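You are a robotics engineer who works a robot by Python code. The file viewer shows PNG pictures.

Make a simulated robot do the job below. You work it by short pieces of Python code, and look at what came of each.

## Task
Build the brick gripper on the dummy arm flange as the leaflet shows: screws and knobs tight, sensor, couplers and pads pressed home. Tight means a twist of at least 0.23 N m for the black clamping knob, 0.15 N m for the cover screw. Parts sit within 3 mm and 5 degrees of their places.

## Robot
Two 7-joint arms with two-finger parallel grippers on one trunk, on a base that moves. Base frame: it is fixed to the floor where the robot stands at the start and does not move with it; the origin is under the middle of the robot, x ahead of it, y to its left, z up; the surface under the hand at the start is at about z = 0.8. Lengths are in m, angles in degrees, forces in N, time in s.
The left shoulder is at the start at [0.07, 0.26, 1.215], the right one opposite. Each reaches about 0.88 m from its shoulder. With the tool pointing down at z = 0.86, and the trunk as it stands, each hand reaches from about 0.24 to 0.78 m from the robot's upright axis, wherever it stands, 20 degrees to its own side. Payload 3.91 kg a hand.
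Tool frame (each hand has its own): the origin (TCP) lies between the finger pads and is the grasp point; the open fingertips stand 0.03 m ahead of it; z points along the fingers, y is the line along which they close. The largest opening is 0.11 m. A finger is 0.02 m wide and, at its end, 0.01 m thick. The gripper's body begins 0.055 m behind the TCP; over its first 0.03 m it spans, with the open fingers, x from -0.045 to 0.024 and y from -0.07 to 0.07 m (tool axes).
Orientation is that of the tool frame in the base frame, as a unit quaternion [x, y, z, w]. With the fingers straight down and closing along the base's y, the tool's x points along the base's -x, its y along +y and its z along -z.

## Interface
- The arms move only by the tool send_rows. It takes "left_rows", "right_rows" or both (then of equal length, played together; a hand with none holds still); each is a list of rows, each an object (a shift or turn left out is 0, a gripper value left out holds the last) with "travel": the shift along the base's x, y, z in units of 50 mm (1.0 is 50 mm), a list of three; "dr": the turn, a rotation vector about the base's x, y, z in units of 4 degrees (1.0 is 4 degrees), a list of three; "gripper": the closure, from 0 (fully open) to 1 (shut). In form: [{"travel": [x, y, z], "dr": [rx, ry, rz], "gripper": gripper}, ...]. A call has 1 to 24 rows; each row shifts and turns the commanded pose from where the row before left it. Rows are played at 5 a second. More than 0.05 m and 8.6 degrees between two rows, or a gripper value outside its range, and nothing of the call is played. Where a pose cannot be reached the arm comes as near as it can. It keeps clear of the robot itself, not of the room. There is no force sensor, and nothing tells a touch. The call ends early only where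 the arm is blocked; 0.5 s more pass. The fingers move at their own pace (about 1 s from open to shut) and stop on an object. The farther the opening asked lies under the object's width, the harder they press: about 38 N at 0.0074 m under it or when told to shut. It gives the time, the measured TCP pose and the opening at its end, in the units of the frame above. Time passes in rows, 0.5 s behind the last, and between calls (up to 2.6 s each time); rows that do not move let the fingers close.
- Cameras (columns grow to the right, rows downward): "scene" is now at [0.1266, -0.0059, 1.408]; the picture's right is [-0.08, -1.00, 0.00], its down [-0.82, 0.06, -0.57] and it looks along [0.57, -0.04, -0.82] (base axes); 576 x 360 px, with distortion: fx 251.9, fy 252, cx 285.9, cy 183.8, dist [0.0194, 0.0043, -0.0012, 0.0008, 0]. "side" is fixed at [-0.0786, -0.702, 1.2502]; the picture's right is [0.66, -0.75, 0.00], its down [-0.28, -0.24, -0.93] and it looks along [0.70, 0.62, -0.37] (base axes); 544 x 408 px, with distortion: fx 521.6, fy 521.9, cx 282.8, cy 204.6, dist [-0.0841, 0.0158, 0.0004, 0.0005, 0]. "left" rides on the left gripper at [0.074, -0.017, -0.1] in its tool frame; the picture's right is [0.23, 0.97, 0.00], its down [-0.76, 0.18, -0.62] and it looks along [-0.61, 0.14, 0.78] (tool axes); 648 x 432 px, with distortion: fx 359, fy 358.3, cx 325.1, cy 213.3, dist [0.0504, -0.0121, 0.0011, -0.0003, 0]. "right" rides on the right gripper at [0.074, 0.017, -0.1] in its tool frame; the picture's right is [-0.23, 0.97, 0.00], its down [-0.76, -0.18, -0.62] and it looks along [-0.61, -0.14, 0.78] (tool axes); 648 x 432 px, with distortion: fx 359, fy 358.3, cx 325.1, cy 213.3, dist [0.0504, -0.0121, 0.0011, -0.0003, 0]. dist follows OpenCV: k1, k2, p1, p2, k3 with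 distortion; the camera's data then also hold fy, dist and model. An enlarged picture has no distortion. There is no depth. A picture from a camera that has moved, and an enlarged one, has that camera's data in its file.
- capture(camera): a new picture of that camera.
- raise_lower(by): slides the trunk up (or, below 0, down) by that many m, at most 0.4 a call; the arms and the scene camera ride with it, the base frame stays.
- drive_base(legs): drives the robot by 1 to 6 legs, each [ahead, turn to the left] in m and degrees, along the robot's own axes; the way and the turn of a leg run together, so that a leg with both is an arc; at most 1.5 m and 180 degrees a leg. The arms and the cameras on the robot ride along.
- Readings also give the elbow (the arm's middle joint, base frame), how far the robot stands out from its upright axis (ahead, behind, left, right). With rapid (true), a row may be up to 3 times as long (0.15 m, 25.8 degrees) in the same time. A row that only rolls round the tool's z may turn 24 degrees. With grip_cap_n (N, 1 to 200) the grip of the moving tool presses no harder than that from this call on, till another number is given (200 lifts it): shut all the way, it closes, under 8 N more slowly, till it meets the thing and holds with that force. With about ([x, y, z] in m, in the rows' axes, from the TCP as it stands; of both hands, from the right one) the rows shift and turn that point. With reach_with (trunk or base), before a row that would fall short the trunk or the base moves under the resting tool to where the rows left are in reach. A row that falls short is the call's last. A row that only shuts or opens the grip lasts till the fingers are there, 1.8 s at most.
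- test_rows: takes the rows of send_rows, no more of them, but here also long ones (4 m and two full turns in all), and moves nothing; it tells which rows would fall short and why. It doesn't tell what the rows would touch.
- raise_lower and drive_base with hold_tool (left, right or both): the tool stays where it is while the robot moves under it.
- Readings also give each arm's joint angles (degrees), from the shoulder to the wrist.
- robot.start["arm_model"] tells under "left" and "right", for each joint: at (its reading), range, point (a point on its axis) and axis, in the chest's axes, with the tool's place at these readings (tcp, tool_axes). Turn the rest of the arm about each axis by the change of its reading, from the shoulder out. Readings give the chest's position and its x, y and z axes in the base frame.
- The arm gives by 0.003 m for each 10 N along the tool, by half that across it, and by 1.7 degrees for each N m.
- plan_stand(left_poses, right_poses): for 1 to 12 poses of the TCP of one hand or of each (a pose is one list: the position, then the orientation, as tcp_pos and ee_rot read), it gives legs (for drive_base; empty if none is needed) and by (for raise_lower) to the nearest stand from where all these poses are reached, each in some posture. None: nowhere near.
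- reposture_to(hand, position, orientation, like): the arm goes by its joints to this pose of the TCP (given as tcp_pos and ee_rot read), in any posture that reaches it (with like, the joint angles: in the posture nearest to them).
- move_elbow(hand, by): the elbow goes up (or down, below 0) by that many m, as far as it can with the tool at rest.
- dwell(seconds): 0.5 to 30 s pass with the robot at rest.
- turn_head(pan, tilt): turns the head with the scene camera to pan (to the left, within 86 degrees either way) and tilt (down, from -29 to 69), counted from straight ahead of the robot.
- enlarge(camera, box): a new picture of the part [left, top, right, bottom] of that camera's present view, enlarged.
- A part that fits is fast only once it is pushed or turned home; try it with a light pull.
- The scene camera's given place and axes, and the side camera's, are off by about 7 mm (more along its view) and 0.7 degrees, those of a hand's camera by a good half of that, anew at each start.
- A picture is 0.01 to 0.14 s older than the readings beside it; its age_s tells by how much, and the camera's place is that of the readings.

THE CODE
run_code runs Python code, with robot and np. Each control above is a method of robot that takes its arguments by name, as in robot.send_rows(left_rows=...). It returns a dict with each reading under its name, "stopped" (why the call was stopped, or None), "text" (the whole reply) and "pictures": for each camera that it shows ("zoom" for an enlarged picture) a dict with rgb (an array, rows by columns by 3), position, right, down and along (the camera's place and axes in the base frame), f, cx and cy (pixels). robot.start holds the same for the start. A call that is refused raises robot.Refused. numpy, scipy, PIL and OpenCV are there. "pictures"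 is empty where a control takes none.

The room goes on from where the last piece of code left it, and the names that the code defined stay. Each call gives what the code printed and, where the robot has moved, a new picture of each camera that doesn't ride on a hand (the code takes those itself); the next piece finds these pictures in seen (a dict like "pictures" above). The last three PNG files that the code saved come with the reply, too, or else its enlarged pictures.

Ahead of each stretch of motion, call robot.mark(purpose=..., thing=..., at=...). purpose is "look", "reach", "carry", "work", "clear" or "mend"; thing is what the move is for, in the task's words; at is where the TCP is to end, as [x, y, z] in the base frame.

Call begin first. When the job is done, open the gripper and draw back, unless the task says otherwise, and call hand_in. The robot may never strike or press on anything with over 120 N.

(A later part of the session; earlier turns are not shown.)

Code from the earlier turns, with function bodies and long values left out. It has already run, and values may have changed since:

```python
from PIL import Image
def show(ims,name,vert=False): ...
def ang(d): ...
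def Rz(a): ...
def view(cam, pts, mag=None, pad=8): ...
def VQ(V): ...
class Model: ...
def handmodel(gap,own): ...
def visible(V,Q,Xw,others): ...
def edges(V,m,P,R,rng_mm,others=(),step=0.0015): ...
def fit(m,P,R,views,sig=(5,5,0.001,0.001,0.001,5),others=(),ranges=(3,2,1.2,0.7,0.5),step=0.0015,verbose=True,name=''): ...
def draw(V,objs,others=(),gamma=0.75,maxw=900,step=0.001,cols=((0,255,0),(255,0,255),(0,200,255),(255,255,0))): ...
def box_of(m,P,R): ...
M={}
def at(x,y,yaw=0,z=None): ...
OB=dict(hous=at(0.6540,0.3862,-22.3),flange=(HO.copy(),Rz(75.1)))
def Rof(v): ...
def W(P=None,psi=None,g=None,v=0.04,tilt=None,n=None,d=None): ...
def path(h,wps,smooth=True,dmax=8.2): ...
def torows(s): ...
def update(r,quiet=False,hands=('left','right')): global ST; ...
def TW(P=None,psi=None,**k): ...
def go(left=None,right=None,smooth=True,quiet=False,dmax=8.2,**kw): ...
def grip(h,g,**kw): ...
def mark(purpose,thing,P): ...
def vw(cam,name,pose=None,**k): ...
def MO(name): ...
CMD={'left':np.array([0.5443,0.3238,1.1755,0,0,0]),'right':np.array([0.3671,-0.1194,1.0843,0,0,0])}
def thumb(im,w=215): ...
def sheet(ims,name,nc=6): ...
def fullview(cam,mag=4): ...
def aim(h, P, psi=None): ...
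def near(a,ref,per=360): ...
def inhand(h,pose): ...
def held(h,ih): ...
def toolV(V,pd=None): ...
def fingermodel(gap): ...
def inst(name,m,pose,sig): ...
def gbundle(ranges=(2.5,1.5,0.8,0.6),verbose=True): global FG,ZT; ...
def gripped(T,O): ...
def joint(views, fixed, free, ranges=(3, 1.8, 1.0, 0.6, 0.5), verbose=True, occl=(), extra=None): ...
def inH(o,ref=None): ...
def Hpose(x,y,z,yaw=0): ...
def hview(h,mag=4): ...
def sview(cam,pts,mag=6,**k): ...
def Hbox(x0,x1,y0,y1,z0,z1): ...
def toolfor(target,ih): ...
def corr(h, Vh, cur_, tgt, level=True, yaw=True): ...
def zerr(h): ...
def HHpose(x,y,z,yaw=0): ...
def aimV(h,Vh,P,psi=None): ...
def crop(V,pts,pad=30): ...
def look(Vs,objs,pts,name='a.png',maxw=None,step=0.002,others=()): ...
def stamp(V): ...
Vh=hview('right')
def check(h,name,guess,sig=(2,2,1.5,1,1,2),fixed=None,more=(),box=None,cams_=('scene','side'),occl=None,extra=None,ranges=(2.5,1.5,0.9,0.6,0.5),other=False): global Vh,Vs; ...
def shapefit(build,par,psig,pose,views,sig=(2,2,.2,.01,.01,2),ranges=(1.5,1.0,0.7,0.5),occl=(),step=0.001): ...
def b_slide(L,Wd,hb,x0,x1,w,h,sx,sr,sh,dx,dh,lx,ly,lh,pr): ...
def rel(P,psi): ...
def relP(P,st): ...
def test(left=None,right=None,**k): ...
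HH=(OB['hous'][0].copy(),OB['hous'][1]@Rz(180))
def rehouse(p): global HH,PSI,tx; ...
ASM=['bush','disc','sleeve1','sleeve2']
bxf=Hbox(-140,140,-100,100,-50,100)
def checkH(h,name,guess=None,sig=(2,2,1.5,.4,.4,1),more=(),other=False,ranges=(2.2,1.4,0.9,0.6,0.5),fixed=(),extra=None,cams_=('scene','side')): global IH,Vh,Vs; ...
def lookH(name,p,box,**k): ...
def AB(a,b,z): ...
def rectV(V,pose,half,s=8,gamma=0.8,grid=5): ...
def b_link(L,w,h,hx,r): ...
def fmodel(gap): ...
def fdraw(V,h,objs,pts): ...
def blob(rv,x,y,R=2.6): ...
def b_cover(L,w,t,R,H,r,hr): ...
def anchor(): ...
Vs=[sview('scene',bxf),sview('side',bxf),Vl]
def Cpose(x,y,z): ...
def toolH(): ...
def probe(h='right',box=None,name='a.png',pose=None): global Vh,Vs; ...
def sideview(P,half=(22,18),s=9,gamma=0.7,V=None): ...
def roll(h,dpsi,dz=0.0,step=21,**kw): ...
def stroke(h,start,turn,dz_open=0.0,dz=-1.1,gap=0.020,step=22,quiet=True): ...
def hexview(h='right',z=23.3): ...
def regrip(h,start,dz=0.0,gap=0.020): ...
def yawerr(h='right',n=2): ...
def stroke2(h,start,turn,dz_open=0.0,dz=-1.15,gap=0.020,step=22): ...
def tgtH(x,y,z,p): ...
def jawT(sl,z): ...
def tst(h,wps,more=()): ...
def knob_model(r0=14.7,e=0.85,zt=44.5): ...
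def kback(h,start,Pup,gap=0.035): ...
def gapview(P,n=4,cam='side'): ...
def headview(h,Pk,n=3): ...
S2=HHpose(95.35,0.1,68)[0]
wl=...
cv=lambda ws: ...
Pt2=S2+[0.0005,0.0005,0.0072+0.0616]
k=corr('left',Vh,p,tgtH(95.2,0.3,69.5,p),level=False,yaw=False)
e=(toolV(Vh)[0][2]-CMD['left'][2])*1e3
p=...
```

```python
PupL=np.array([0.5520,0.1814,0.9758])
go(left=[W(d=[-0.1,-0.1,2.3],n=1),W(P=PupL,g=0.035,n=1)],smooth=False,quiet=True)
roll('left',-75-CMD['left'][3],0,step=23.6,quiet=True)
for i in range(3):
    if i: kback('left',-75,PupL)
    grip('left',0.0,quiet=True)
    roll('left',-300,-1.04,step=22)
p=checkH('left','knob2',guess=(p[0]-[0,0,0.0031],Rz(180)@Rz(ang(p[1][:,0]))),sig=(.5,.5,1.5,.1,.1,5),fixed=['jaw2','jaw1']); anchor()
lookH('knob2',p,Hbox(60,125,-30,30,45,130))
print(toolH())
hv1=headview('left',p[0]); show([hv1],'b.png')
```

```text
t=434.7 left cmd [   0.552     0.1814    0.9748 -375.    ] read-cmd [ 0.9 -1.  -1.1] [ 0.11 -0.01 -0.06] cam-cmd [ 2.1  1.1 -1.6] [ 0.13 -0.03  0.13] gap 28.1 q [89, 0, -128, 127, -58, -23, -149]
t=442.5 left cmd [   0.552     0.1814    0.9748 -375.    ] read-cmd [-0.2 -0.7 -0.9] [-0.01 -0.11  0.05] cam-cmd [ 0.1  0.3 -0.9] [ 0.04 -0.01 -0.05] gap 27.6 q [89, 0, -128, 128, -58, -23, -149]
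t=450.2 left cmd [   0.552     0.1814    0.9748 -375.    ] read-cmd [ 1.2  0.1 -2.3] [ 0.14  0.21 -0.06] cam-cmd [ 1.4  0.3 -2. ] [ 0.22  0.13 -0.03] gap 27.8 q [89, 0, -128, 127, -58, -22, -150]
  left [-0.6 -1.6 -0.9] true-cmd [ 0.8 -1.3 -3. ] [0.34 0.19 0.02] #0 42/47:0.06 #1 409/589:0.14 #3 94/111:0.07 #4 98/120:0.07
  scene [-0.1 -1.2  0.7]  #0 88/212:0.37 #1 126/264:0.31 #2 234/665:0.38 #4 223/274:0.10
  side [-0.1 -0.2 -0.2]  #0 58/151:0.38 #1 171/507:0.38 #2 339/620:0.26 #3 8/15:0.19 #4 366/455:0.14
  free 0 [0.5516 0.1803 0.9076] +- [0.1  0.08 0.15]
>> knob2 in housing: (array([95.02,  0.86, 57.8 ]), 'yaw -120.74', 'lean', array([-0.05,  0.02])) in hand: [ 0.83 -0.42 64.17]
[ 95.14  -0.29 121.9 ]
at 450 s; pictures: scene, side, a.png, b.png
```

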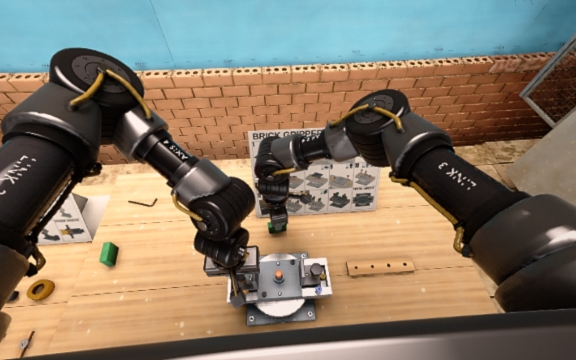

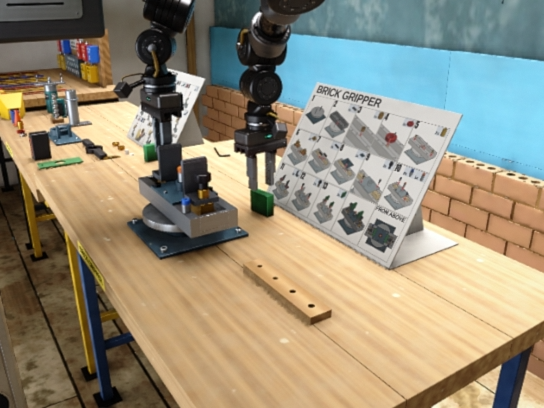

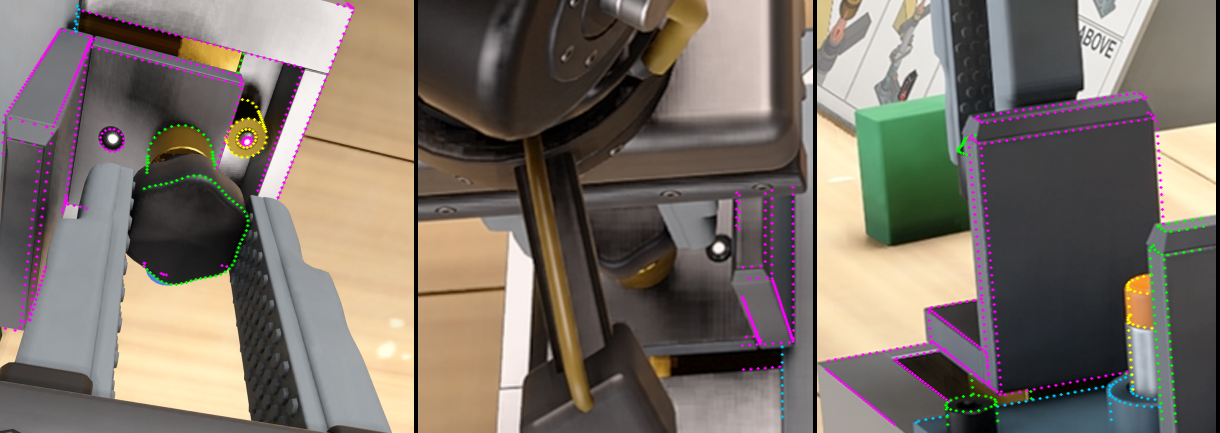

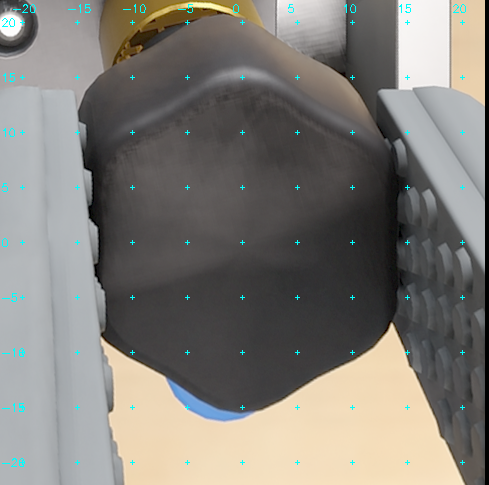

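```python
PupL=np.array([0.5518,0.1812,0.9762])
go(left=[W(d=[0,0,1.0],n=1),W(P=PupL+[0,0,0.0008],g=0.035,n=1)],smooth=False,quiet=True)
roll('left',300,-0.8,step=23.6,quiet=True)
grip('left',0.0)
roll('left',-300,-0.9,step=20)
hv2=headview('left',p[0]-[0,0,0.001]); show([hv1,hv2],'b.png')
p=checkH('left','knob2',guess=(p[0]-[0,0,0.001],Rz(20)@Rz(ang(p[1][:,0]))),sig=(.5,.5,1.5,.1,.1,15),more=['jaw2'],fixed=['jaw1']); anchor()
lookH('knob2',p,Hbox(60,125,-30,30,45,130))
print(toolH())
```

```text
t=454.7 left cmd [  0.5518   0.1812   0.9762 -75.    ] read-cmd [ 0.3 -0.2 -1.8] [0.32 0.04 0.37] cam-cmd [ 2.1 -0.1 -1.5] [0.13 0.09 0.42] gap 27.7 q [84, 3, -122, 127, -67, -23, 150]
t=458.4 left cmd [   0.5518    0.1812    0.9753 -375.    ] read-cmd [-1.  -1.3 -2. ] [-0.23  0.03  0.41] cam-cmd [ 0.8  1.4 -0.3] [-0.19  0.23  0.64] gap 27.7 q [90, 0, -128, 128, -58, -22, -149]
  left [-2.3 -2.7 -1.1] true-cmd [-1.4 -1.3 -1.4] [-0.21  0.28  0.35] #0 24/46:0.20 #1 33/34:0.03 #2 96/106:0.06 #3 94/128:0.07 #4 472/650:0.14
  scene [-0.3 -1.5  0.6]  #0 79/211:0.38 #1 224/666:0.47 #3 238/320:0.09 #4 136/315:0.33
  side [-0.  -0.3 -0.1]  #0 78/151:0.29 #1 406/620:0.25 #2 7/15:0.26 #3 410/456:0.12 #4 312/507:0.24
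  free 0 [0.5509 0.1792 0.9085] +- [0.14 0.11 0.19]
   jaw2 (array([53.43,  1.13, 46.17]), 'yaw -1.33', 'lean', array([-0.52,  0.13]))
>> knob2 in housing: (array([93.71,  0.53, 58.54]), 'yaw -95.79', 'lean', array([0.05, 0.08])) in hand: [-0.94 -0.17 65.39]
[ 94.18   1.23 123.98]
at 458 s; pictures: scene, side, b.png, a.png
```

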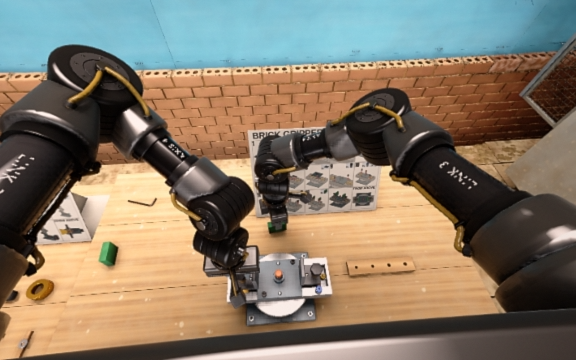

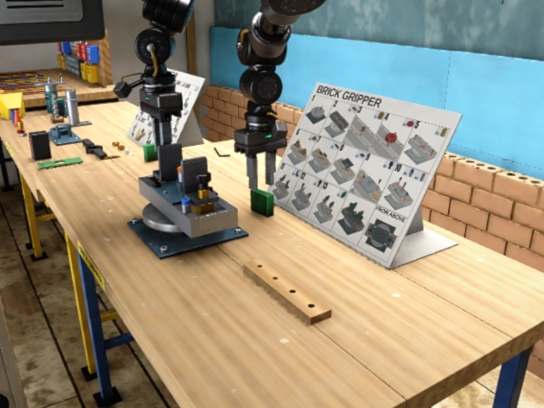

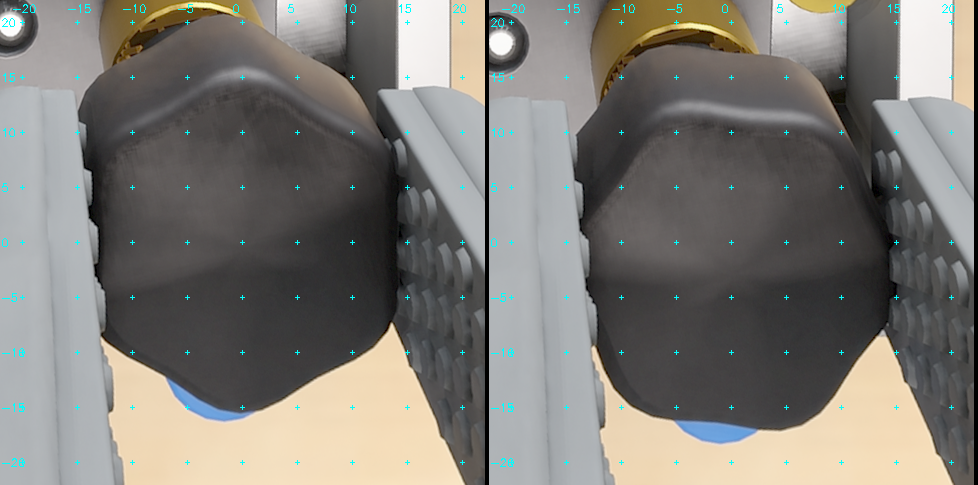

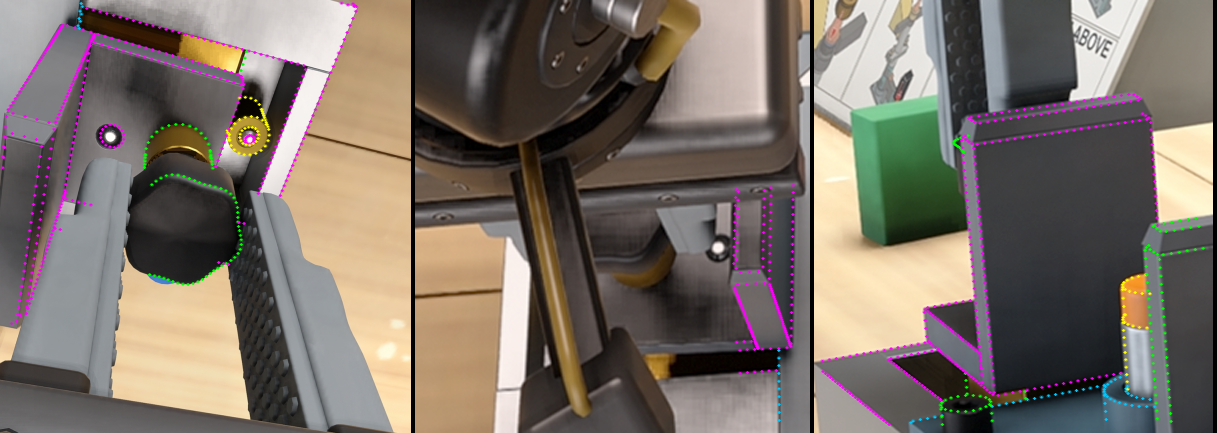

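```python
go(left=[W(psi=-387,n=3)],smooth=False,grip_cap_n=200)
hv3=headview('left',HHpose(94.3,0.7,56.7)[0]); show([hv2,hv3],'b.png')
p=checkH('left','knob2',guess=(HHpose(94.3,0.6,56.7)[0],p[1]),sig=(.7,.7,.5,.1,.1,10),more=['jaw2'],fixed=['jaw1']); anchor()
lookH('knob2',p,Hbox(60,125,-30,30,45,130))
print(toolH())
```

```text
t=459.3 left cmd [   0.5518    0.1812    0.9753 -387.    ] read-cmd [-0.5 -1.3 -1.7] [0.14 0.08 0.76] cam-cmd [ 1.5  1.2 -0.4] [0.07 0.13 0.86] gap 27.6 q [90, 0, -128, 128, -58, -22, -160]
  left [-2.4 -2.6 -1.4] true-cmd [-0.9 -1.4 -1.8] [0.08 0.18 0.6 ] #0 27/56:0.18 #1 80/81:0.04 #2 91/107:0.07 #3 75/111:0.10 #4 373/514:0.15
  scene [-0.5 -1.2  0.7]  #0 71/210:0.44 #1 237/665:0.44 #3 240/344:0.10 #4 158/317:0.29
  side [-0.  -0.2 -0.1]  #0 86/150:0.26 #1 435/620:0.19 #2 4/13:0.42 #3 382/457:0.12 #4 284/508:0.24
  free 0 [0.5511 0.1792 0.9077] +- [0.13 0.11 0.19]
   jaw2 (array([53.69,  1.14, 46.14]), 'yaw -1.54', 'lean', array([-0.52,  0.13]))
>> knob2 in housing: (array([94.05,  0.18, 57.79]), 'yaw -97.18', 'lean', array([0.11, 0.11])) in hand: [-0.66 -0.37 65.77]
[ 94.52   0.53 123.6 ]
at 459 s; pictures: scene, side, b.png, a.png
```

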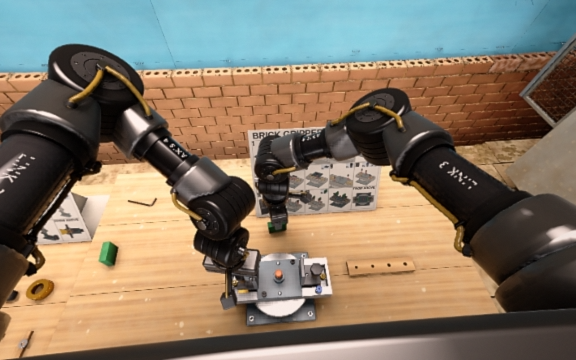

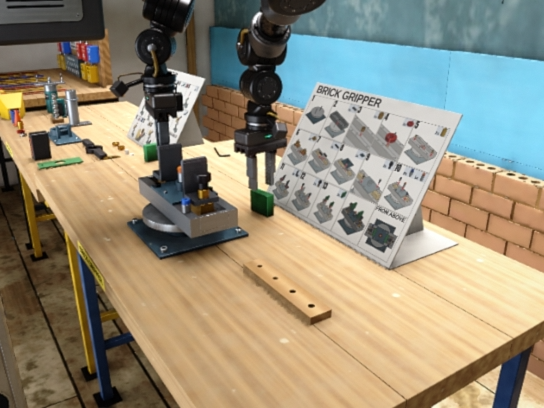

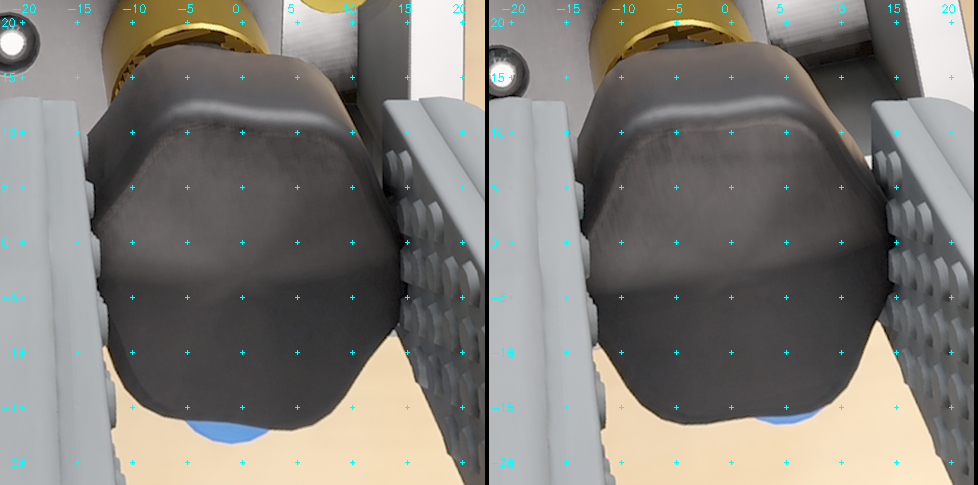

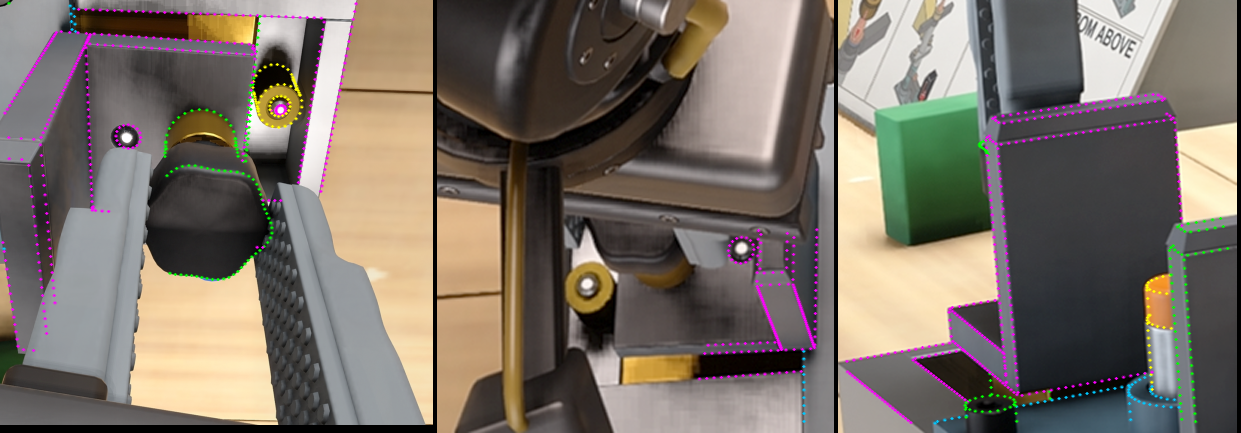

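```python
OB['knob2']=(HHpose(94.4,0.3,56.6)[0],p[1]); ASM.append('knob2')
bp1=box_of(M['pad'],*OB['pad1']); bp2=box_of(M['pad'],*OB['pad2'])
o1=check('right','pad',OB['pad1'],sig=(3,3,.2,.01,.01,3),fixed=[MO('hous'),MO('flange'),MO('jaw1'),MO('jaw2')],box=np.vstack([bp1,bxf]),occl=[MO(n) for n in ASM if n[:3]!='jaw'])
look(Vs,[(M['pad'],o1[0])],bp1+0,name='a.png',step=0.003); print(o1[0][0],ang(o1[0][1][:,0])); VhR=Vh
print(M['pad'].box)
D2=OB['pad2'][0]
wl=[dict(d=[0,0,34],v=0.02),dict(P=[0.62,0.29,1.005],psi=-320,g=0.036),dict(P=[0.72,0.45,0.975],psi=-235),dict(P=[0.777,0.543,0.925],psi=-192),dict(P=[D2[0],D2[1],0.894],psi=-187.3,v=0.02)]
tst('left',wl,[dict(d=[0,0,-36])])
sc=robot.capture(camera='scene')['pictures']['scene']
Image.fromarray(sc['rgb'][130:330,0:200]).resize((800,800),Image.BICUBIC).save('b.png')
def bp(pic,u,v,z=0.8):
    d=np.array(pic['along'])+np.array(pic['right'])*(u-pic['cx'])/pic['f']+np.array(pic['down'])*(v-pic['cy'])/pic['f']; P=np.array(pic['position']); return P+d*(z-P[2])/d[2]
print(bp(sc,91,239),bp(sc,108,203),bp(sc,55,160,1.0))
```

```text
right [0.4 0.2 0.4] true-cmd [-0.7  0.2 -1.3] [-0.05  0.06 -0.27] #0 20/20:0.02 #1 51/52:0.13 #4 249/378:0.08
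  scene [-0.8 -1.5  0.8]  #0 252/345:0.07 #1 59/209:0.47 #2 225/665:0.52 #3 153/317:0.30 #4 120/223:0.21
  side [-0.3 -0.4 -0.1]  #0 385/457:0.14 #1 75/150:0.29 #2 385/619:0.23 #3 284/507:0.27 #4 150/352:0.34
  free 0 [0.7026 0.0391 0.8   ] +- [0.13 0.14 0.13]
  in housing: (array([  -2.01, -182.38,  -49.85]), 'yaw -80.51', 'lean', array([-0.,  0.]))
  in hand: [ 0.86 -0.47 92.62]
[0.7026 0.0391 0.8   ] -5.52637045501225
[(array([-0.0093, -0.0295,  0.    ]), array([0.0093, 0.0295, 0.0494]))]
every row is in reach
[0.8629 0.625  0.8   ] [0.9902 0.5802 0.8   ] [1.0359 0.6206 1.    ]
at 459 s; pictures: scene, side, a.png, b.png
```

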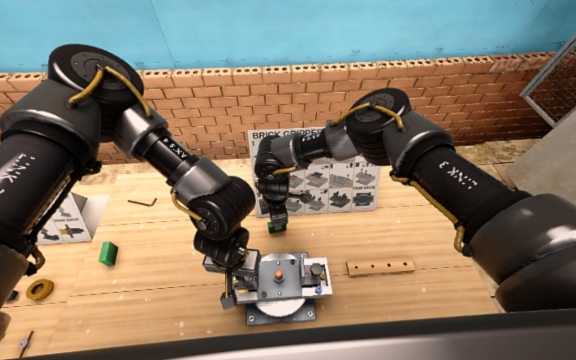

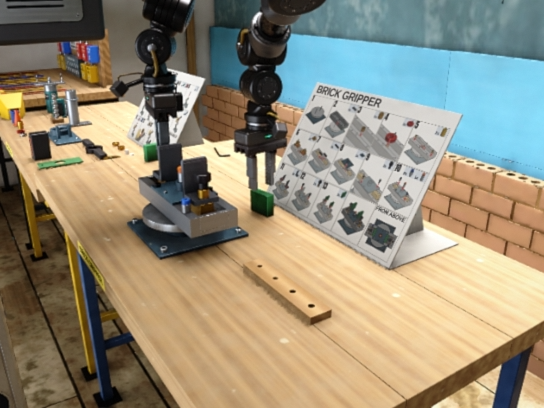

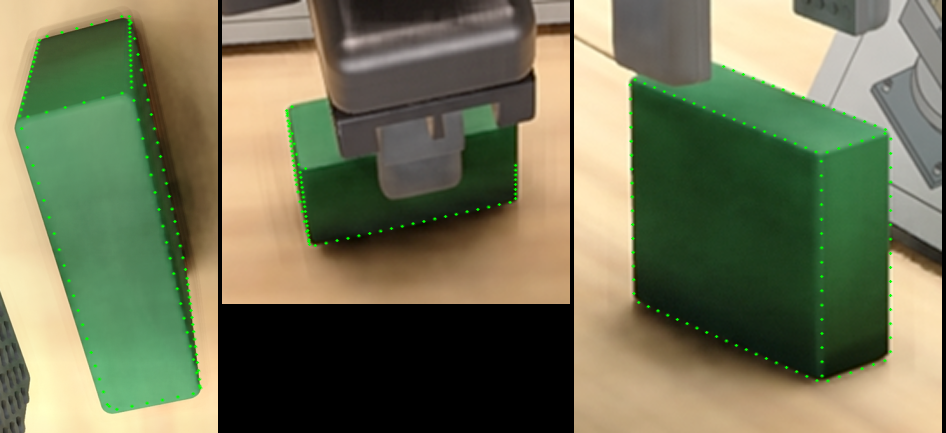

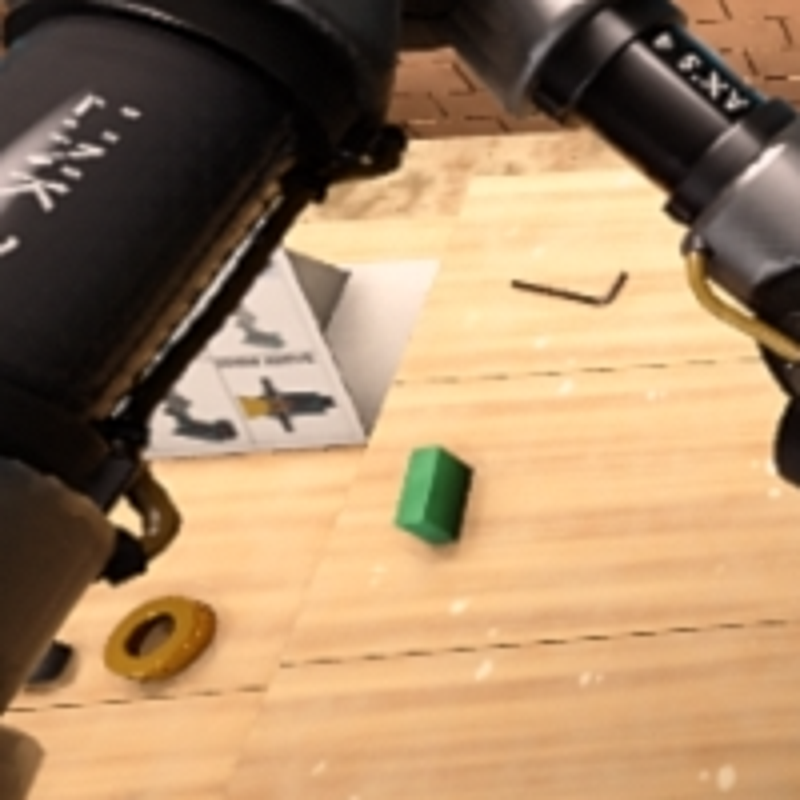

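```python
OB['pad1']=o1[0]
mark('clear','black clamping knob',CMD['left'][:3]+[0,0,0.035])
go(left=[W(d=[0,0,1.0],g=0.036,n=1)],smooth=False,quiet=True)
mark('reach','pad',[D2[0],D2[1],0.894])
go(left=[W(**w) for w in wl])
Pc,ps_=aimV('right',VhR,OB['pad1'][0]+[0,0,0.0612],psi=ang(OB['pad1'][1][:,0])-270); print(Pc,ps_)
mark('reach','pad',Pc)
go(right=[W(P=Pc,psi=ps_,v=0.012,g=0.032)])
grip('right',0.0)
o=check('right','pad',OB['pad1'],sig=(2,2,.3,.4,.4,2),fixed=[MO('hous'),MO('flange'),MO('jaw1'),MO('jaw2')],box=np.vstack([bp1,bxf]),occl=[MO(n) for n in ASM if n[:3]!='jaw'])
look(Vs,[(M['pad'],o[0])],bp1+0,step=0.002)
T=toolV(Vh); IH=(T[1].T@(o[0][0]-T[0]),T[1].T@o[0][1]); print(IH)
```

```text
t=467.4 left cmd [   0.7837    0.5537    0.894  -187.3   ] read-cmd [ 0.5  1.  -2.1] [-0.13 -0.22  0.08] cam-cmd [ 0.3  1.1 -2. ] [-0.1  -0.3   0.27] gap 35.5 q [77, 60, -121, 86, -47, -4, -56]
[0.7032 0.039  0.8626] -275.26079189458403
t=468.8 right cmd [   0.7032    0.039     0.8626 -275.2608] read-cmd [ 0.1 -0.2 -2.4] [-0.16  0.01 -0.49] cam-cmd [-1.2  1.  -2.9] [-0.14 -0.   -0.42] gap 32.2 q [73, -6, -121, 66, -57, -4, 66]
t=469.6 right cmd [   0.7032    0.039     0.8626 -275.2608] read-cmd [ 0.4  0.  -2.5] [-0.16  0.01 -0.49] cam-cmd [-1.   1.3 -2.9] [-0.17 -0.02 -0.42] gap 18.9 q [73, -6, -121, 65, -57, -4, 66]
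  right [-0.2 -0.3 -0.1] true-cmd [-1.2  0.9 -3. ] [-0.22  0.06 -0.58] #1 19/19:0.07 #4 161/249:0.19
  scene [-0.8 -1.7  0.4]  #0 375/515:0.07 #1 65/239:0.47 #2 229/665:0.49 #3 282/664:0.33 #4 87/152:0.22
  side [-0.  -0.2 -0.2]  #0 384/457:0.11 #1 77/150:0.26 #2 415/619:0.22 #3 263/507:0.27 #4 198/290:0.12
  free 0 [0.7018 0.0393 0.8004] +- [0.18 0.17 0.15]
  in housing: (array([  -2.07, -181.66,  -49.49]), 'yaw -81.44', 'lean', array([ 0.01, -0.17]))
  in hand: [ 0.4   0.14 59.21]
(array([0.0004, 0.0001, 0.0592]), array([[ 0.0108, -0.9999,  0.0042],
       [-0.9999, -0.0108, -0.0023],
       [ 0.0024, -0.0042, -1.    ]]))
at 470 s; pictures: scene, side, a.png
```

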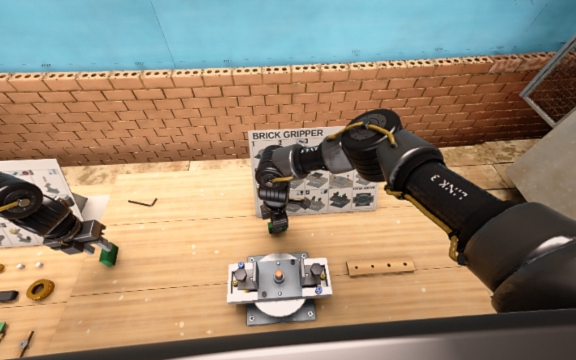

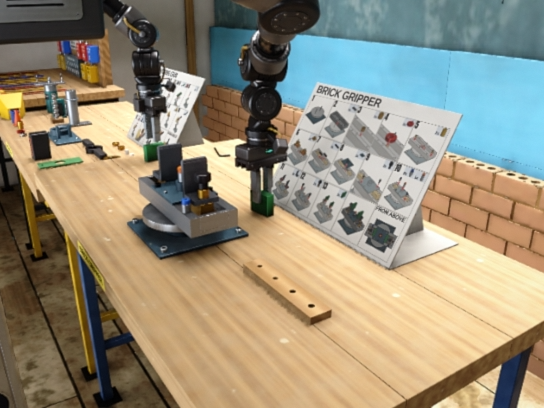

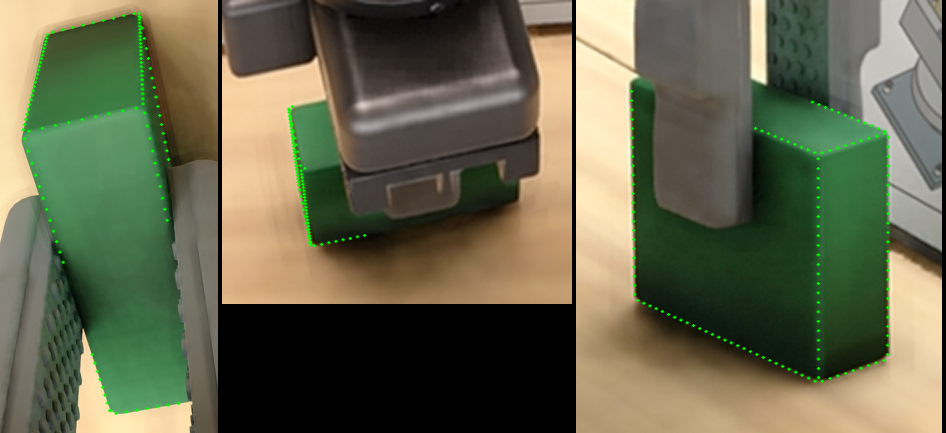

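```python
def padT(j,z,ref):
    J=OB[j]; yaw=near(ang(J[1][:,0]),ref,180)
    P=J[0]+J[1]@np.array([0.0045,0,0.072]); P[2]=HH[0][2]+z/1e3
    return (P,Rz(yaw))
tg=padT('jaw1',127.8,75); print(inH(tg,HH)); tf=toolfor(tg,IH); print(tf)
Pt=tf[0]+[0.0008,0,0.0012]; psT=near(tf[1],-195)+0.4
wr=[dict(d=[0,0,45],v=0.03),dict(P=HHpose(-14,-160,115)[0],psi=-258),dict(P=HHpose(-35,-108,182)[0],psi=-230),dict(P=HHpose(-54,-40,196)[0],psi=-204),dict(P=Pt+[0,0,0.003],psi=psT,v=0.025),dict(P=Pt,v=0.01)]
tst('right',wr,[dict(d=[0,0,-62])])
print(Pt,psT)
```

```text
(array([-59.14,   0.04, 127.8 ]), 'yaw -1.31', 'lean', array([0., 0.]))
(array([0.5109, 0.0314, 1.0369]), np.float64(164.29206719307655))
every row is in reach
[0.5117 0.0314 1.0381] -195.30793280692345
at 470 s; pictures: scene, side
```

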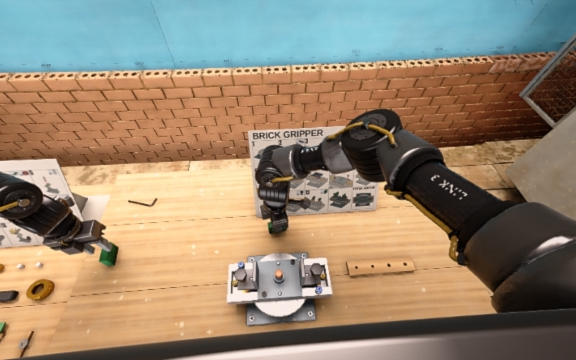

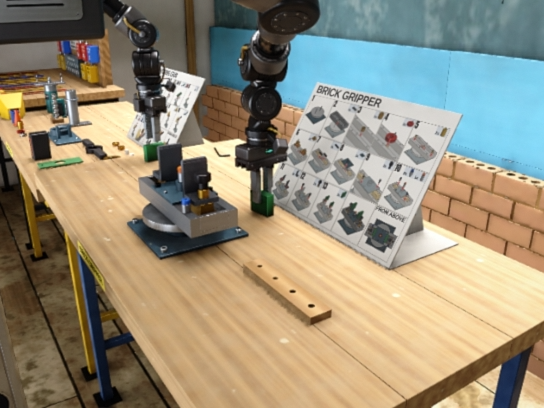

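```python
mark('carry','pad',Pt)
go(right=[W(**w) for w in wr])
bxf0=bxf.copy(); bxf=np.vstack([bxf0,Hbox(-80,80,-35,35,120,185)])
p=checkH('right','pad1',sig=(2,2,1.5,.6,.6,1),more=['jaw1','jaw2']); anchor()
lookH('pad1',p,Hbox(-110,-35,-35,35,60,185))
print(toolH())
```

```text
t=473.5 right cmd [   0.5117    0.0314    1.0381 -195.3079] read-cmd [ 1.1 -0.9 -2.1] [ 0.1  -0.13 -0.21] cam-cmd [-0.3  0.  -1.6] [ 0.07 -0.18 -0.33] gap 18.9 q [95, -2, -117, 132, -66, -14, 40]
  right [-0.2  0.8 -0. ] true-cmd [-0.5  0.8 -1.6] [ 0.09 -0.22 -0.3 ] #0 51/60:0.13 #1 175/238:0.12 #2 227/281:0.08 #3 251/330:0.14 #4 386/557:0.11
  scene [ 0.  -0.2  0.8]  #0 48/174:0.46 #1 115/190:0.16 #2 344/469:0.16 #3 119/307:0.39 #4 253/667:0.38
  side [-0.1 -0.1  0. ]  #0 106/151:0.16 #1 183/314:0.22 #2 411/455:0.12 #3 384/620:0.20 #4 234/442:0.26
  free 0 [0.5118 0.0319 0.9775] +- [0.12 0.13 0.12]
   jaw1 (array([-54.54,  -0.56,  46.24]), 'yaw 178.76', 'lean', array([0.28, 0.12]))
   jaw2 (array([53.44,  0.75, 46.15]), 'yaw -1.67', 'lean', array([-0.51,  0.13]))
>> pad1 in housing: (array([-60.  ,   0.16, 127.56]), 'yaw -0.93', 'lean', array([ 0.22, -0.06])) in hand: [ 0.33  0.28 58.97]
[-59.87   0.69 186.6 ]
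at 474 s; pictures: scene, side, a.png
```

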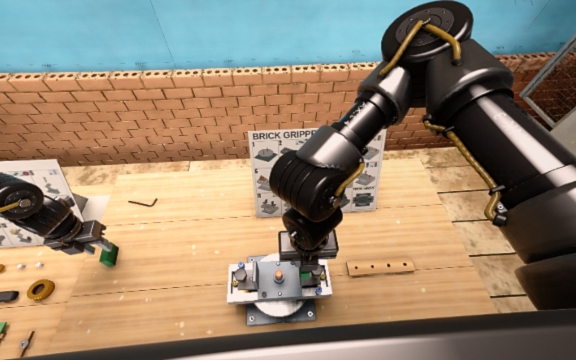

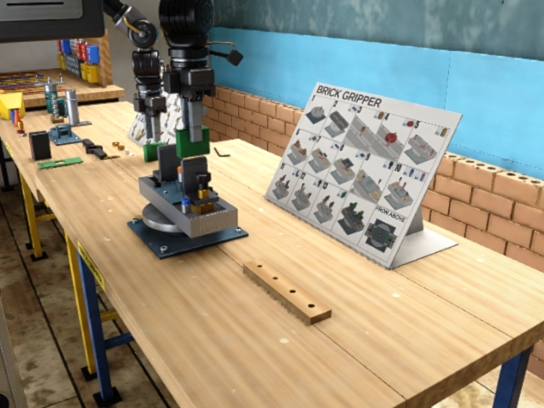

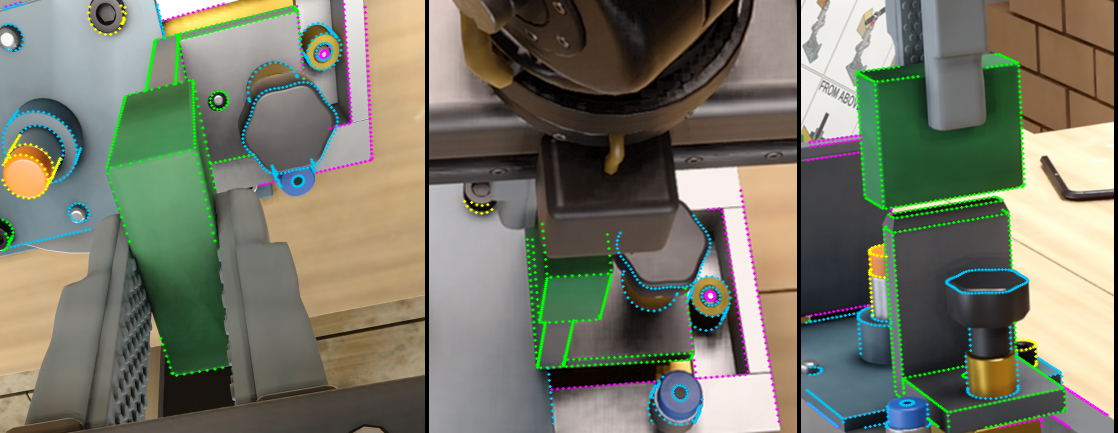

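```python
def padfit(h,name,js=('jaw1','jaw2'),guess=None,sig=(1.5,1.5,2,.5,.5,1)):
    global Vh,Vs,IH
    Vh=hview(h); Vs=[V for V in [Vh]+[sview(c,bxf) for c in ('scene','side')] if V is not None]
    if guess is None: T=toolV(Vh); guess=(T[0]+T[1]@IH[0],T[1]@IH[1])
    free=[(M['pad'],guess,sig),(M['hous'],OB['hous'],(.5,.5,.15,.03,.03,.4))]+[(M['jaw'],OB[n],(.7,.7,.3,.4,.4,1)) for n in js]
    o=joint(Vs,[MO('flange')],free,ranges=(2.0,1.3,0.9,0.6,0.5),occl=[MO(n) for n in ASM if n not in js and n!=name],verbose=True)
    rehouse(o[1])
    for n,q in zip(js,o[2:]):
        OB[n]=q; print('  ',n,inH(q,HH),'top',inH((q[0]+q[1]@[0.0045,0,0.072],q[1]),HH)[0])
    T=toolV(Vh); IH=(T[1].T@(o[0][0]-T[0]),T[1].T@o[0][1])
    print('>>',name,inH(o[0],HH),'in hand',np.round(IH[0]*1e3,2),'TCP',toolH())
    return o[0]
for n in('jaw1','jaw2'): OB[n]=(OB[n][0],Rz(ang(OB[n][1][:,0])))
p=padfit('right','pad1'); p=padfit('right','pad1')
lookH('pad1',p,Hbox(-90,-35,-35,35,90,150))
```

```text
right [-0.2  0.8  0. ] true-cmd [-0.4  0.8 -1.6] [ 0.1  -0.24 -0.31] #0 50/59:0.10 #1 186/239:0.12 #2 224/281:0.09 #3 252/331:0.15 #4 463/557:0.08
  scene [ 0.1 -0.3  0.4]  #0 55/174:0.44 #1 110/190:0.14 #2 346/480:0.15 #3 120/308:0.39 #4 380/666:0.22
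  side [-0. -0.  0.]  #0 106/150:0.16 #1 204/314:0.20 #2 403/456:0.10 #3 377/622:0.21 #4 233/442:0.27
  free 0 [0.5118 0.032  0.9775] +- [0.12 0.13 0.12]
   jaw1 (array([-54.6 ,  -0.52,  46.2 ]), 'yaw 178.80', 'lean', array([0.2 , 0.05])) top [-58.84  -0.36 118.22]
   jaw2 (array([52.93,  0.66, 46.11]), 'yaw -1.54', 'lean', array([-0.03,  0.34])) top [ 57.4    0.97 118.11]
>> pad1 (array([-60.14,   0.2 , 127.56]), 'yaw -0.87', 'lean', array([ 0.27, -0.03])) in hand [ 0.3   0.29 59.06] TCP [-60.     0.71 186.62]
  right [-0.2  0.8  0. ] true-cmd [-0.4  0.8 -1.5] [ 0.1  -0.24 -0.31] #0 50/60:0.09 #1 183/239:0.11 #2 222/281:0.11 #3 258/331:0.16 #4 459/557:0.09
  scene [ 0.1 -0.3  0.4]  #0 56/174:0.44 #1 109/190:0.15 #2 344/480:0.15 #3 119/308:0.40 #4 382/665:0.23
  side [-0.1 -0.   0. ]  #0 105/150:0.16 #1 207/314:0.19 #2 406/457:0.10 #3 377/622:0.21 #4 244/442:0.26
  free 0 [0.5118 0.032  0.9775] +- [0.12 0.13 0.12]
   jaw1 (array([-54.61,  -0.53,  46.19]), 'yaw 178.80', 'lean', array([0.24, 0.07])) top [-58.81  -0.35 118.21]
   jaw2 (array([52.92,  0.61, 46.11]), 'yaw -1.51', 'lean', array([-0.01,  0.43])) top [ 57.4    1.03 118.11]
>> pad1 (array([-60.14,   0.2 , 127.57]), 'yaw -0.86', 'lean', array([ 0.3 , -0.04])) in hand [ 0.3   0.3  59.06] TCP [-59.98   0.72 186.62]
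at 474 s; pictures: a.png
```

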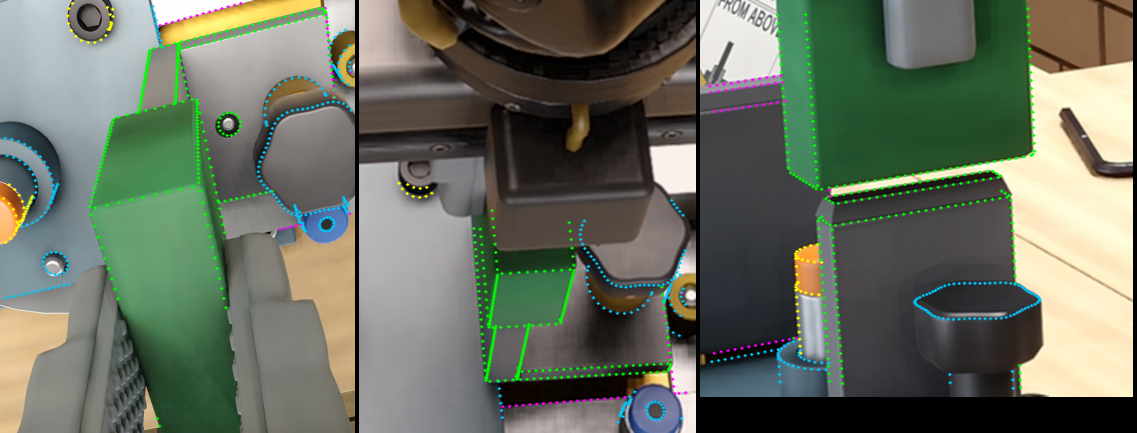

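```python
k=corr('right',Vh,p,padT('jaw1',122.5,75),level=False); print(k,CMD['right'])
mark('carry','pad',k['P']+[0,0,-0.045])
go(right=[W(**k,v=0.003),W(d=[0,0,-9],v=0.0025)])
p=padfit('right','pad1',js=('jaw2',)); anchor()
lookH('pad1',p,Hbox(-90,-35,-35,35,80,170))
```

```text
{'P': array([0.5126, 0.0326, 1.0331]), 'psi': np.float64(-195.64228857859206), 'tilt': array([0., 0.])} [   0.5117    0.0314    1.0381 -195.3079    0.        0.    ]
t=475.3 right cmd [   0.5126    0.0326    1.0241 -195.6423] read-cmd [ 0.5 -0.1 -0.6] [-0.05 -0.34 -0.1 ] cam-cmd [-0.6  1.  -0.8] [-0.   -0.35 -0.05] gap 18.9 q [93, -2, -119, 130, -65, -16, 40]
  right [-0.6 -0.4 -0.7] true-cmd [-1.2  0.6 -1.4] [-0.04 -0.47 -0.05] #0 44/56:0.11 #1 196/257:0.13 #2 242/294:0.06 #3 450/557:0.10
  scene [ 0.1 -0.1  0.7]  #0 59/172:0.39 #1 103/187:0.24 #2 350/473:0.11 #3 389/664:0.17
  side [-0.2 -0.2  0. ]  #0 104/150:0.16 #1 233/323:0.15 #2 396/457:0.09 #3 244/436:0.26
  free 0 [0.512  0.0328 0.9633] +- [0.12 0.13 0.13]
   jaw2 (array([53.04,  0.58, 46.11]), 'yaw -1.48', 'lean', array([0.11, 0.46])) top [ 57.68   1.04 118.1 ]
>> pad1 (array([-59.23,   0.16, 113.36]), 'yaw -0.85', 'lean', array([0.51, 0.2 ])) in hand [ 0.17  0.3  59.3 ] TCP [-58.99   0.8  172.65]
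at 475 s; pictures: scene, side, a.png
```

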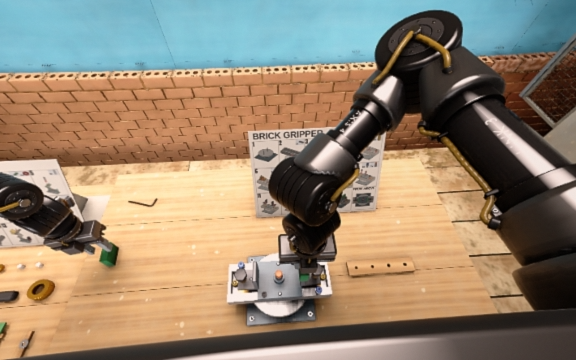

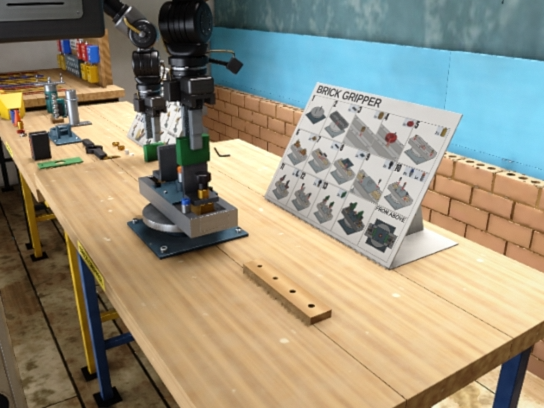

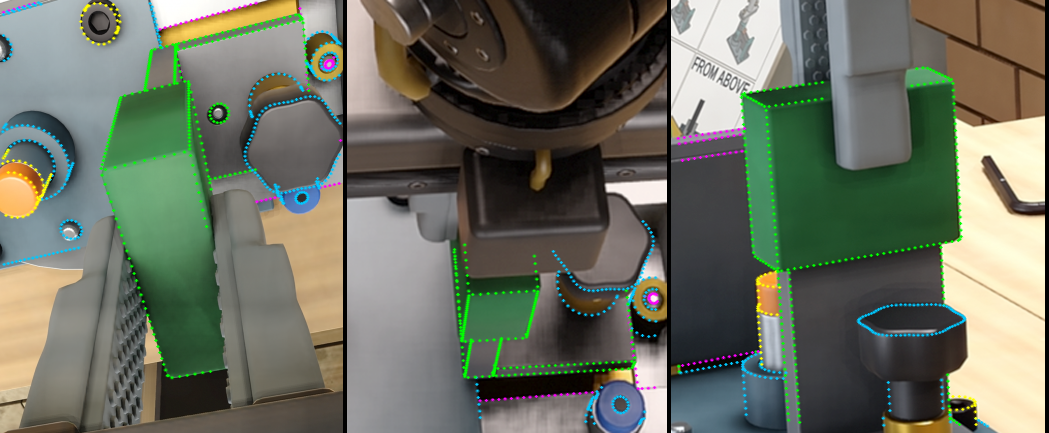

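```python
k=corr('right',Vh,p,padT('jaw1',100,75),level=False,yaw=False)
mark('work','pad',k['P']+[0,0,-0.024])
go(right=[W(**k,v=0.004),W(d=[0,0,-18],v=0.004)])
p=padfit('right','pad1',js=('jaw2',)); anchor()
lookH('pad1',p,Hbox(-100,-35,-35,35,60,150))
```

```text
t=477.7 right cmd [   0.5132    0.0329    0.9926 -195.6423] read-cmd [ 0.6 -1.7 -1.4] [ 0.13  0.1  -0.46] cam-cmd [-0.9 -0.9 -1.1] [ 0.15  0.06 -0.51] gap 18.9 q [89, -2, -121, 126, -65, -19, 36]
  right [-0.2  1.3 -0.3] true-cmd [-1.2  0.4 -1.4] [ 0.14  0.01 -0.46] #0 43/52:0.11 #1 178/241:0.14 #2 254/278:0.09 #3 486/557:0.10
  scene [ 0.1 -0.   1. ]  #0 66/174:0.37 #1 112/186:0.21 #2 352/466:0.13 #3 373/664:0.17
  side [-0.1 -0.1 -0. ]  #0 105/150:0.16 #1 180/286:0.23 #2 390/456:0.09 #3 249/493:0.29
  free 0 [0.5122 0.0331 0.9319] +- [0.12 0.13 0.14]
   jaw2 (array([52.96,  0.53, 46.18]), 'yaw -1.44', 'lean', array([0.18, 0.51])) top [ 57.68   1.06 118.17]
>> pad1 (array([-58.99,   0.07,  82.02]), 'yaw -1.32', 'lean', array([ 0.3 , -0.29])) in hand [ 0.21  0.26 59.31] TCP [-58.86   0.23 141.33]
at 478 s; pictures: scene, side, a.png
```

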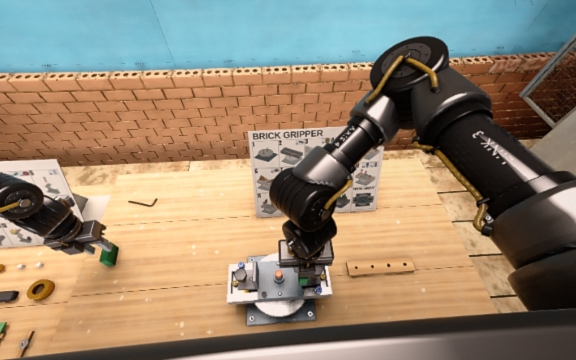

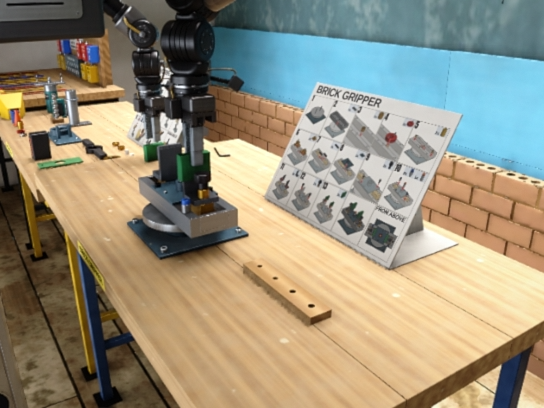

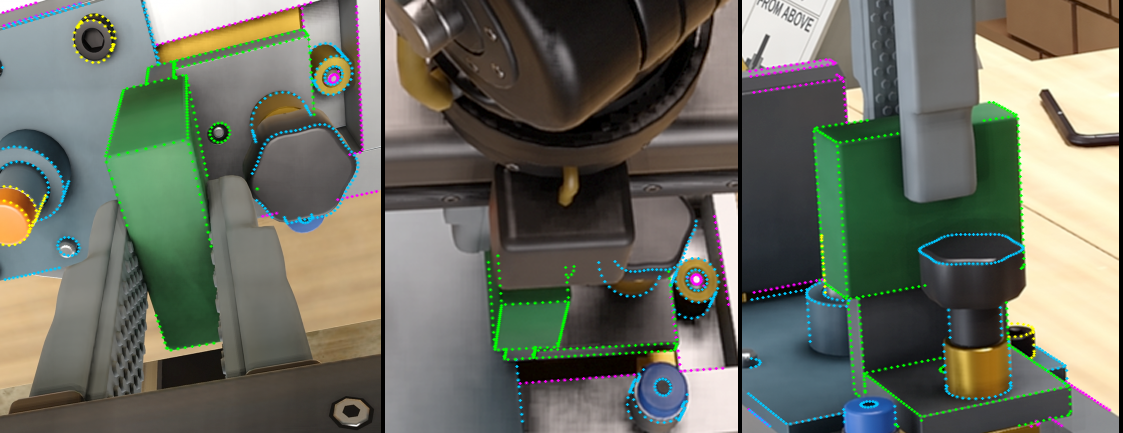

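```python
go(right=[W(d=[0,0,-11],v=0.0025)])
p=padfit('right','pad1',js=('jaw2',)); anchor()
lookH('pad1',p,Hbox(-100,-35,-35,35,60,150))
```

```text
t=479.2 right cmd [   0.5132    0.0329    0.9816 -195.6423] read-cmd [1.  0.8 3.4] [-0.13 -0.1  -0.46] cam-cmd [-1.1  0.6  3.4] [-0.32 -0.06 -0.44] gap 18.9 q [88, -2, -122, 125, -65, -19, 35]
  right [-0.1  0.1  0.8] true-cmd [-1.1  0.6  4.2] [-0.21 -0.19 -0.48] #0 34/43:0.13 #1 174/236:0.15 #2 258/276:0.08 #3 490/557:0.10
  scene [0.1 0.  0.6]  #0 71/172:0.35 #1 113/180:0.23 #2 345/463:0.12 #3 383/665:0.17
  side [-0.1 -0.1 -0.1]  #0 106/150:0.16 #1 193/289:0.18 #2 388/456:0.11 #3 253/499:0.29
  free 0 [0.5124 0.0329 0.9265] +- [0.11 0.13 0.13]
   jaw2 (array([52.88,  0.52, 46.17]), 'yaw -1.44', 'lean', array([0.17, 0.53])) top [ 57.6    1.06 118.16]
>> pad1 (array([-59.28,  -0.22,  76.65]), 'yaw -1.35', 'lean', array([ 0.67, -0.06])) in hand [ 0.21  0.33 59.24] TCP [-58.79   0.22 135.89]
at 479 s; pictures: scene, side, a.png
```

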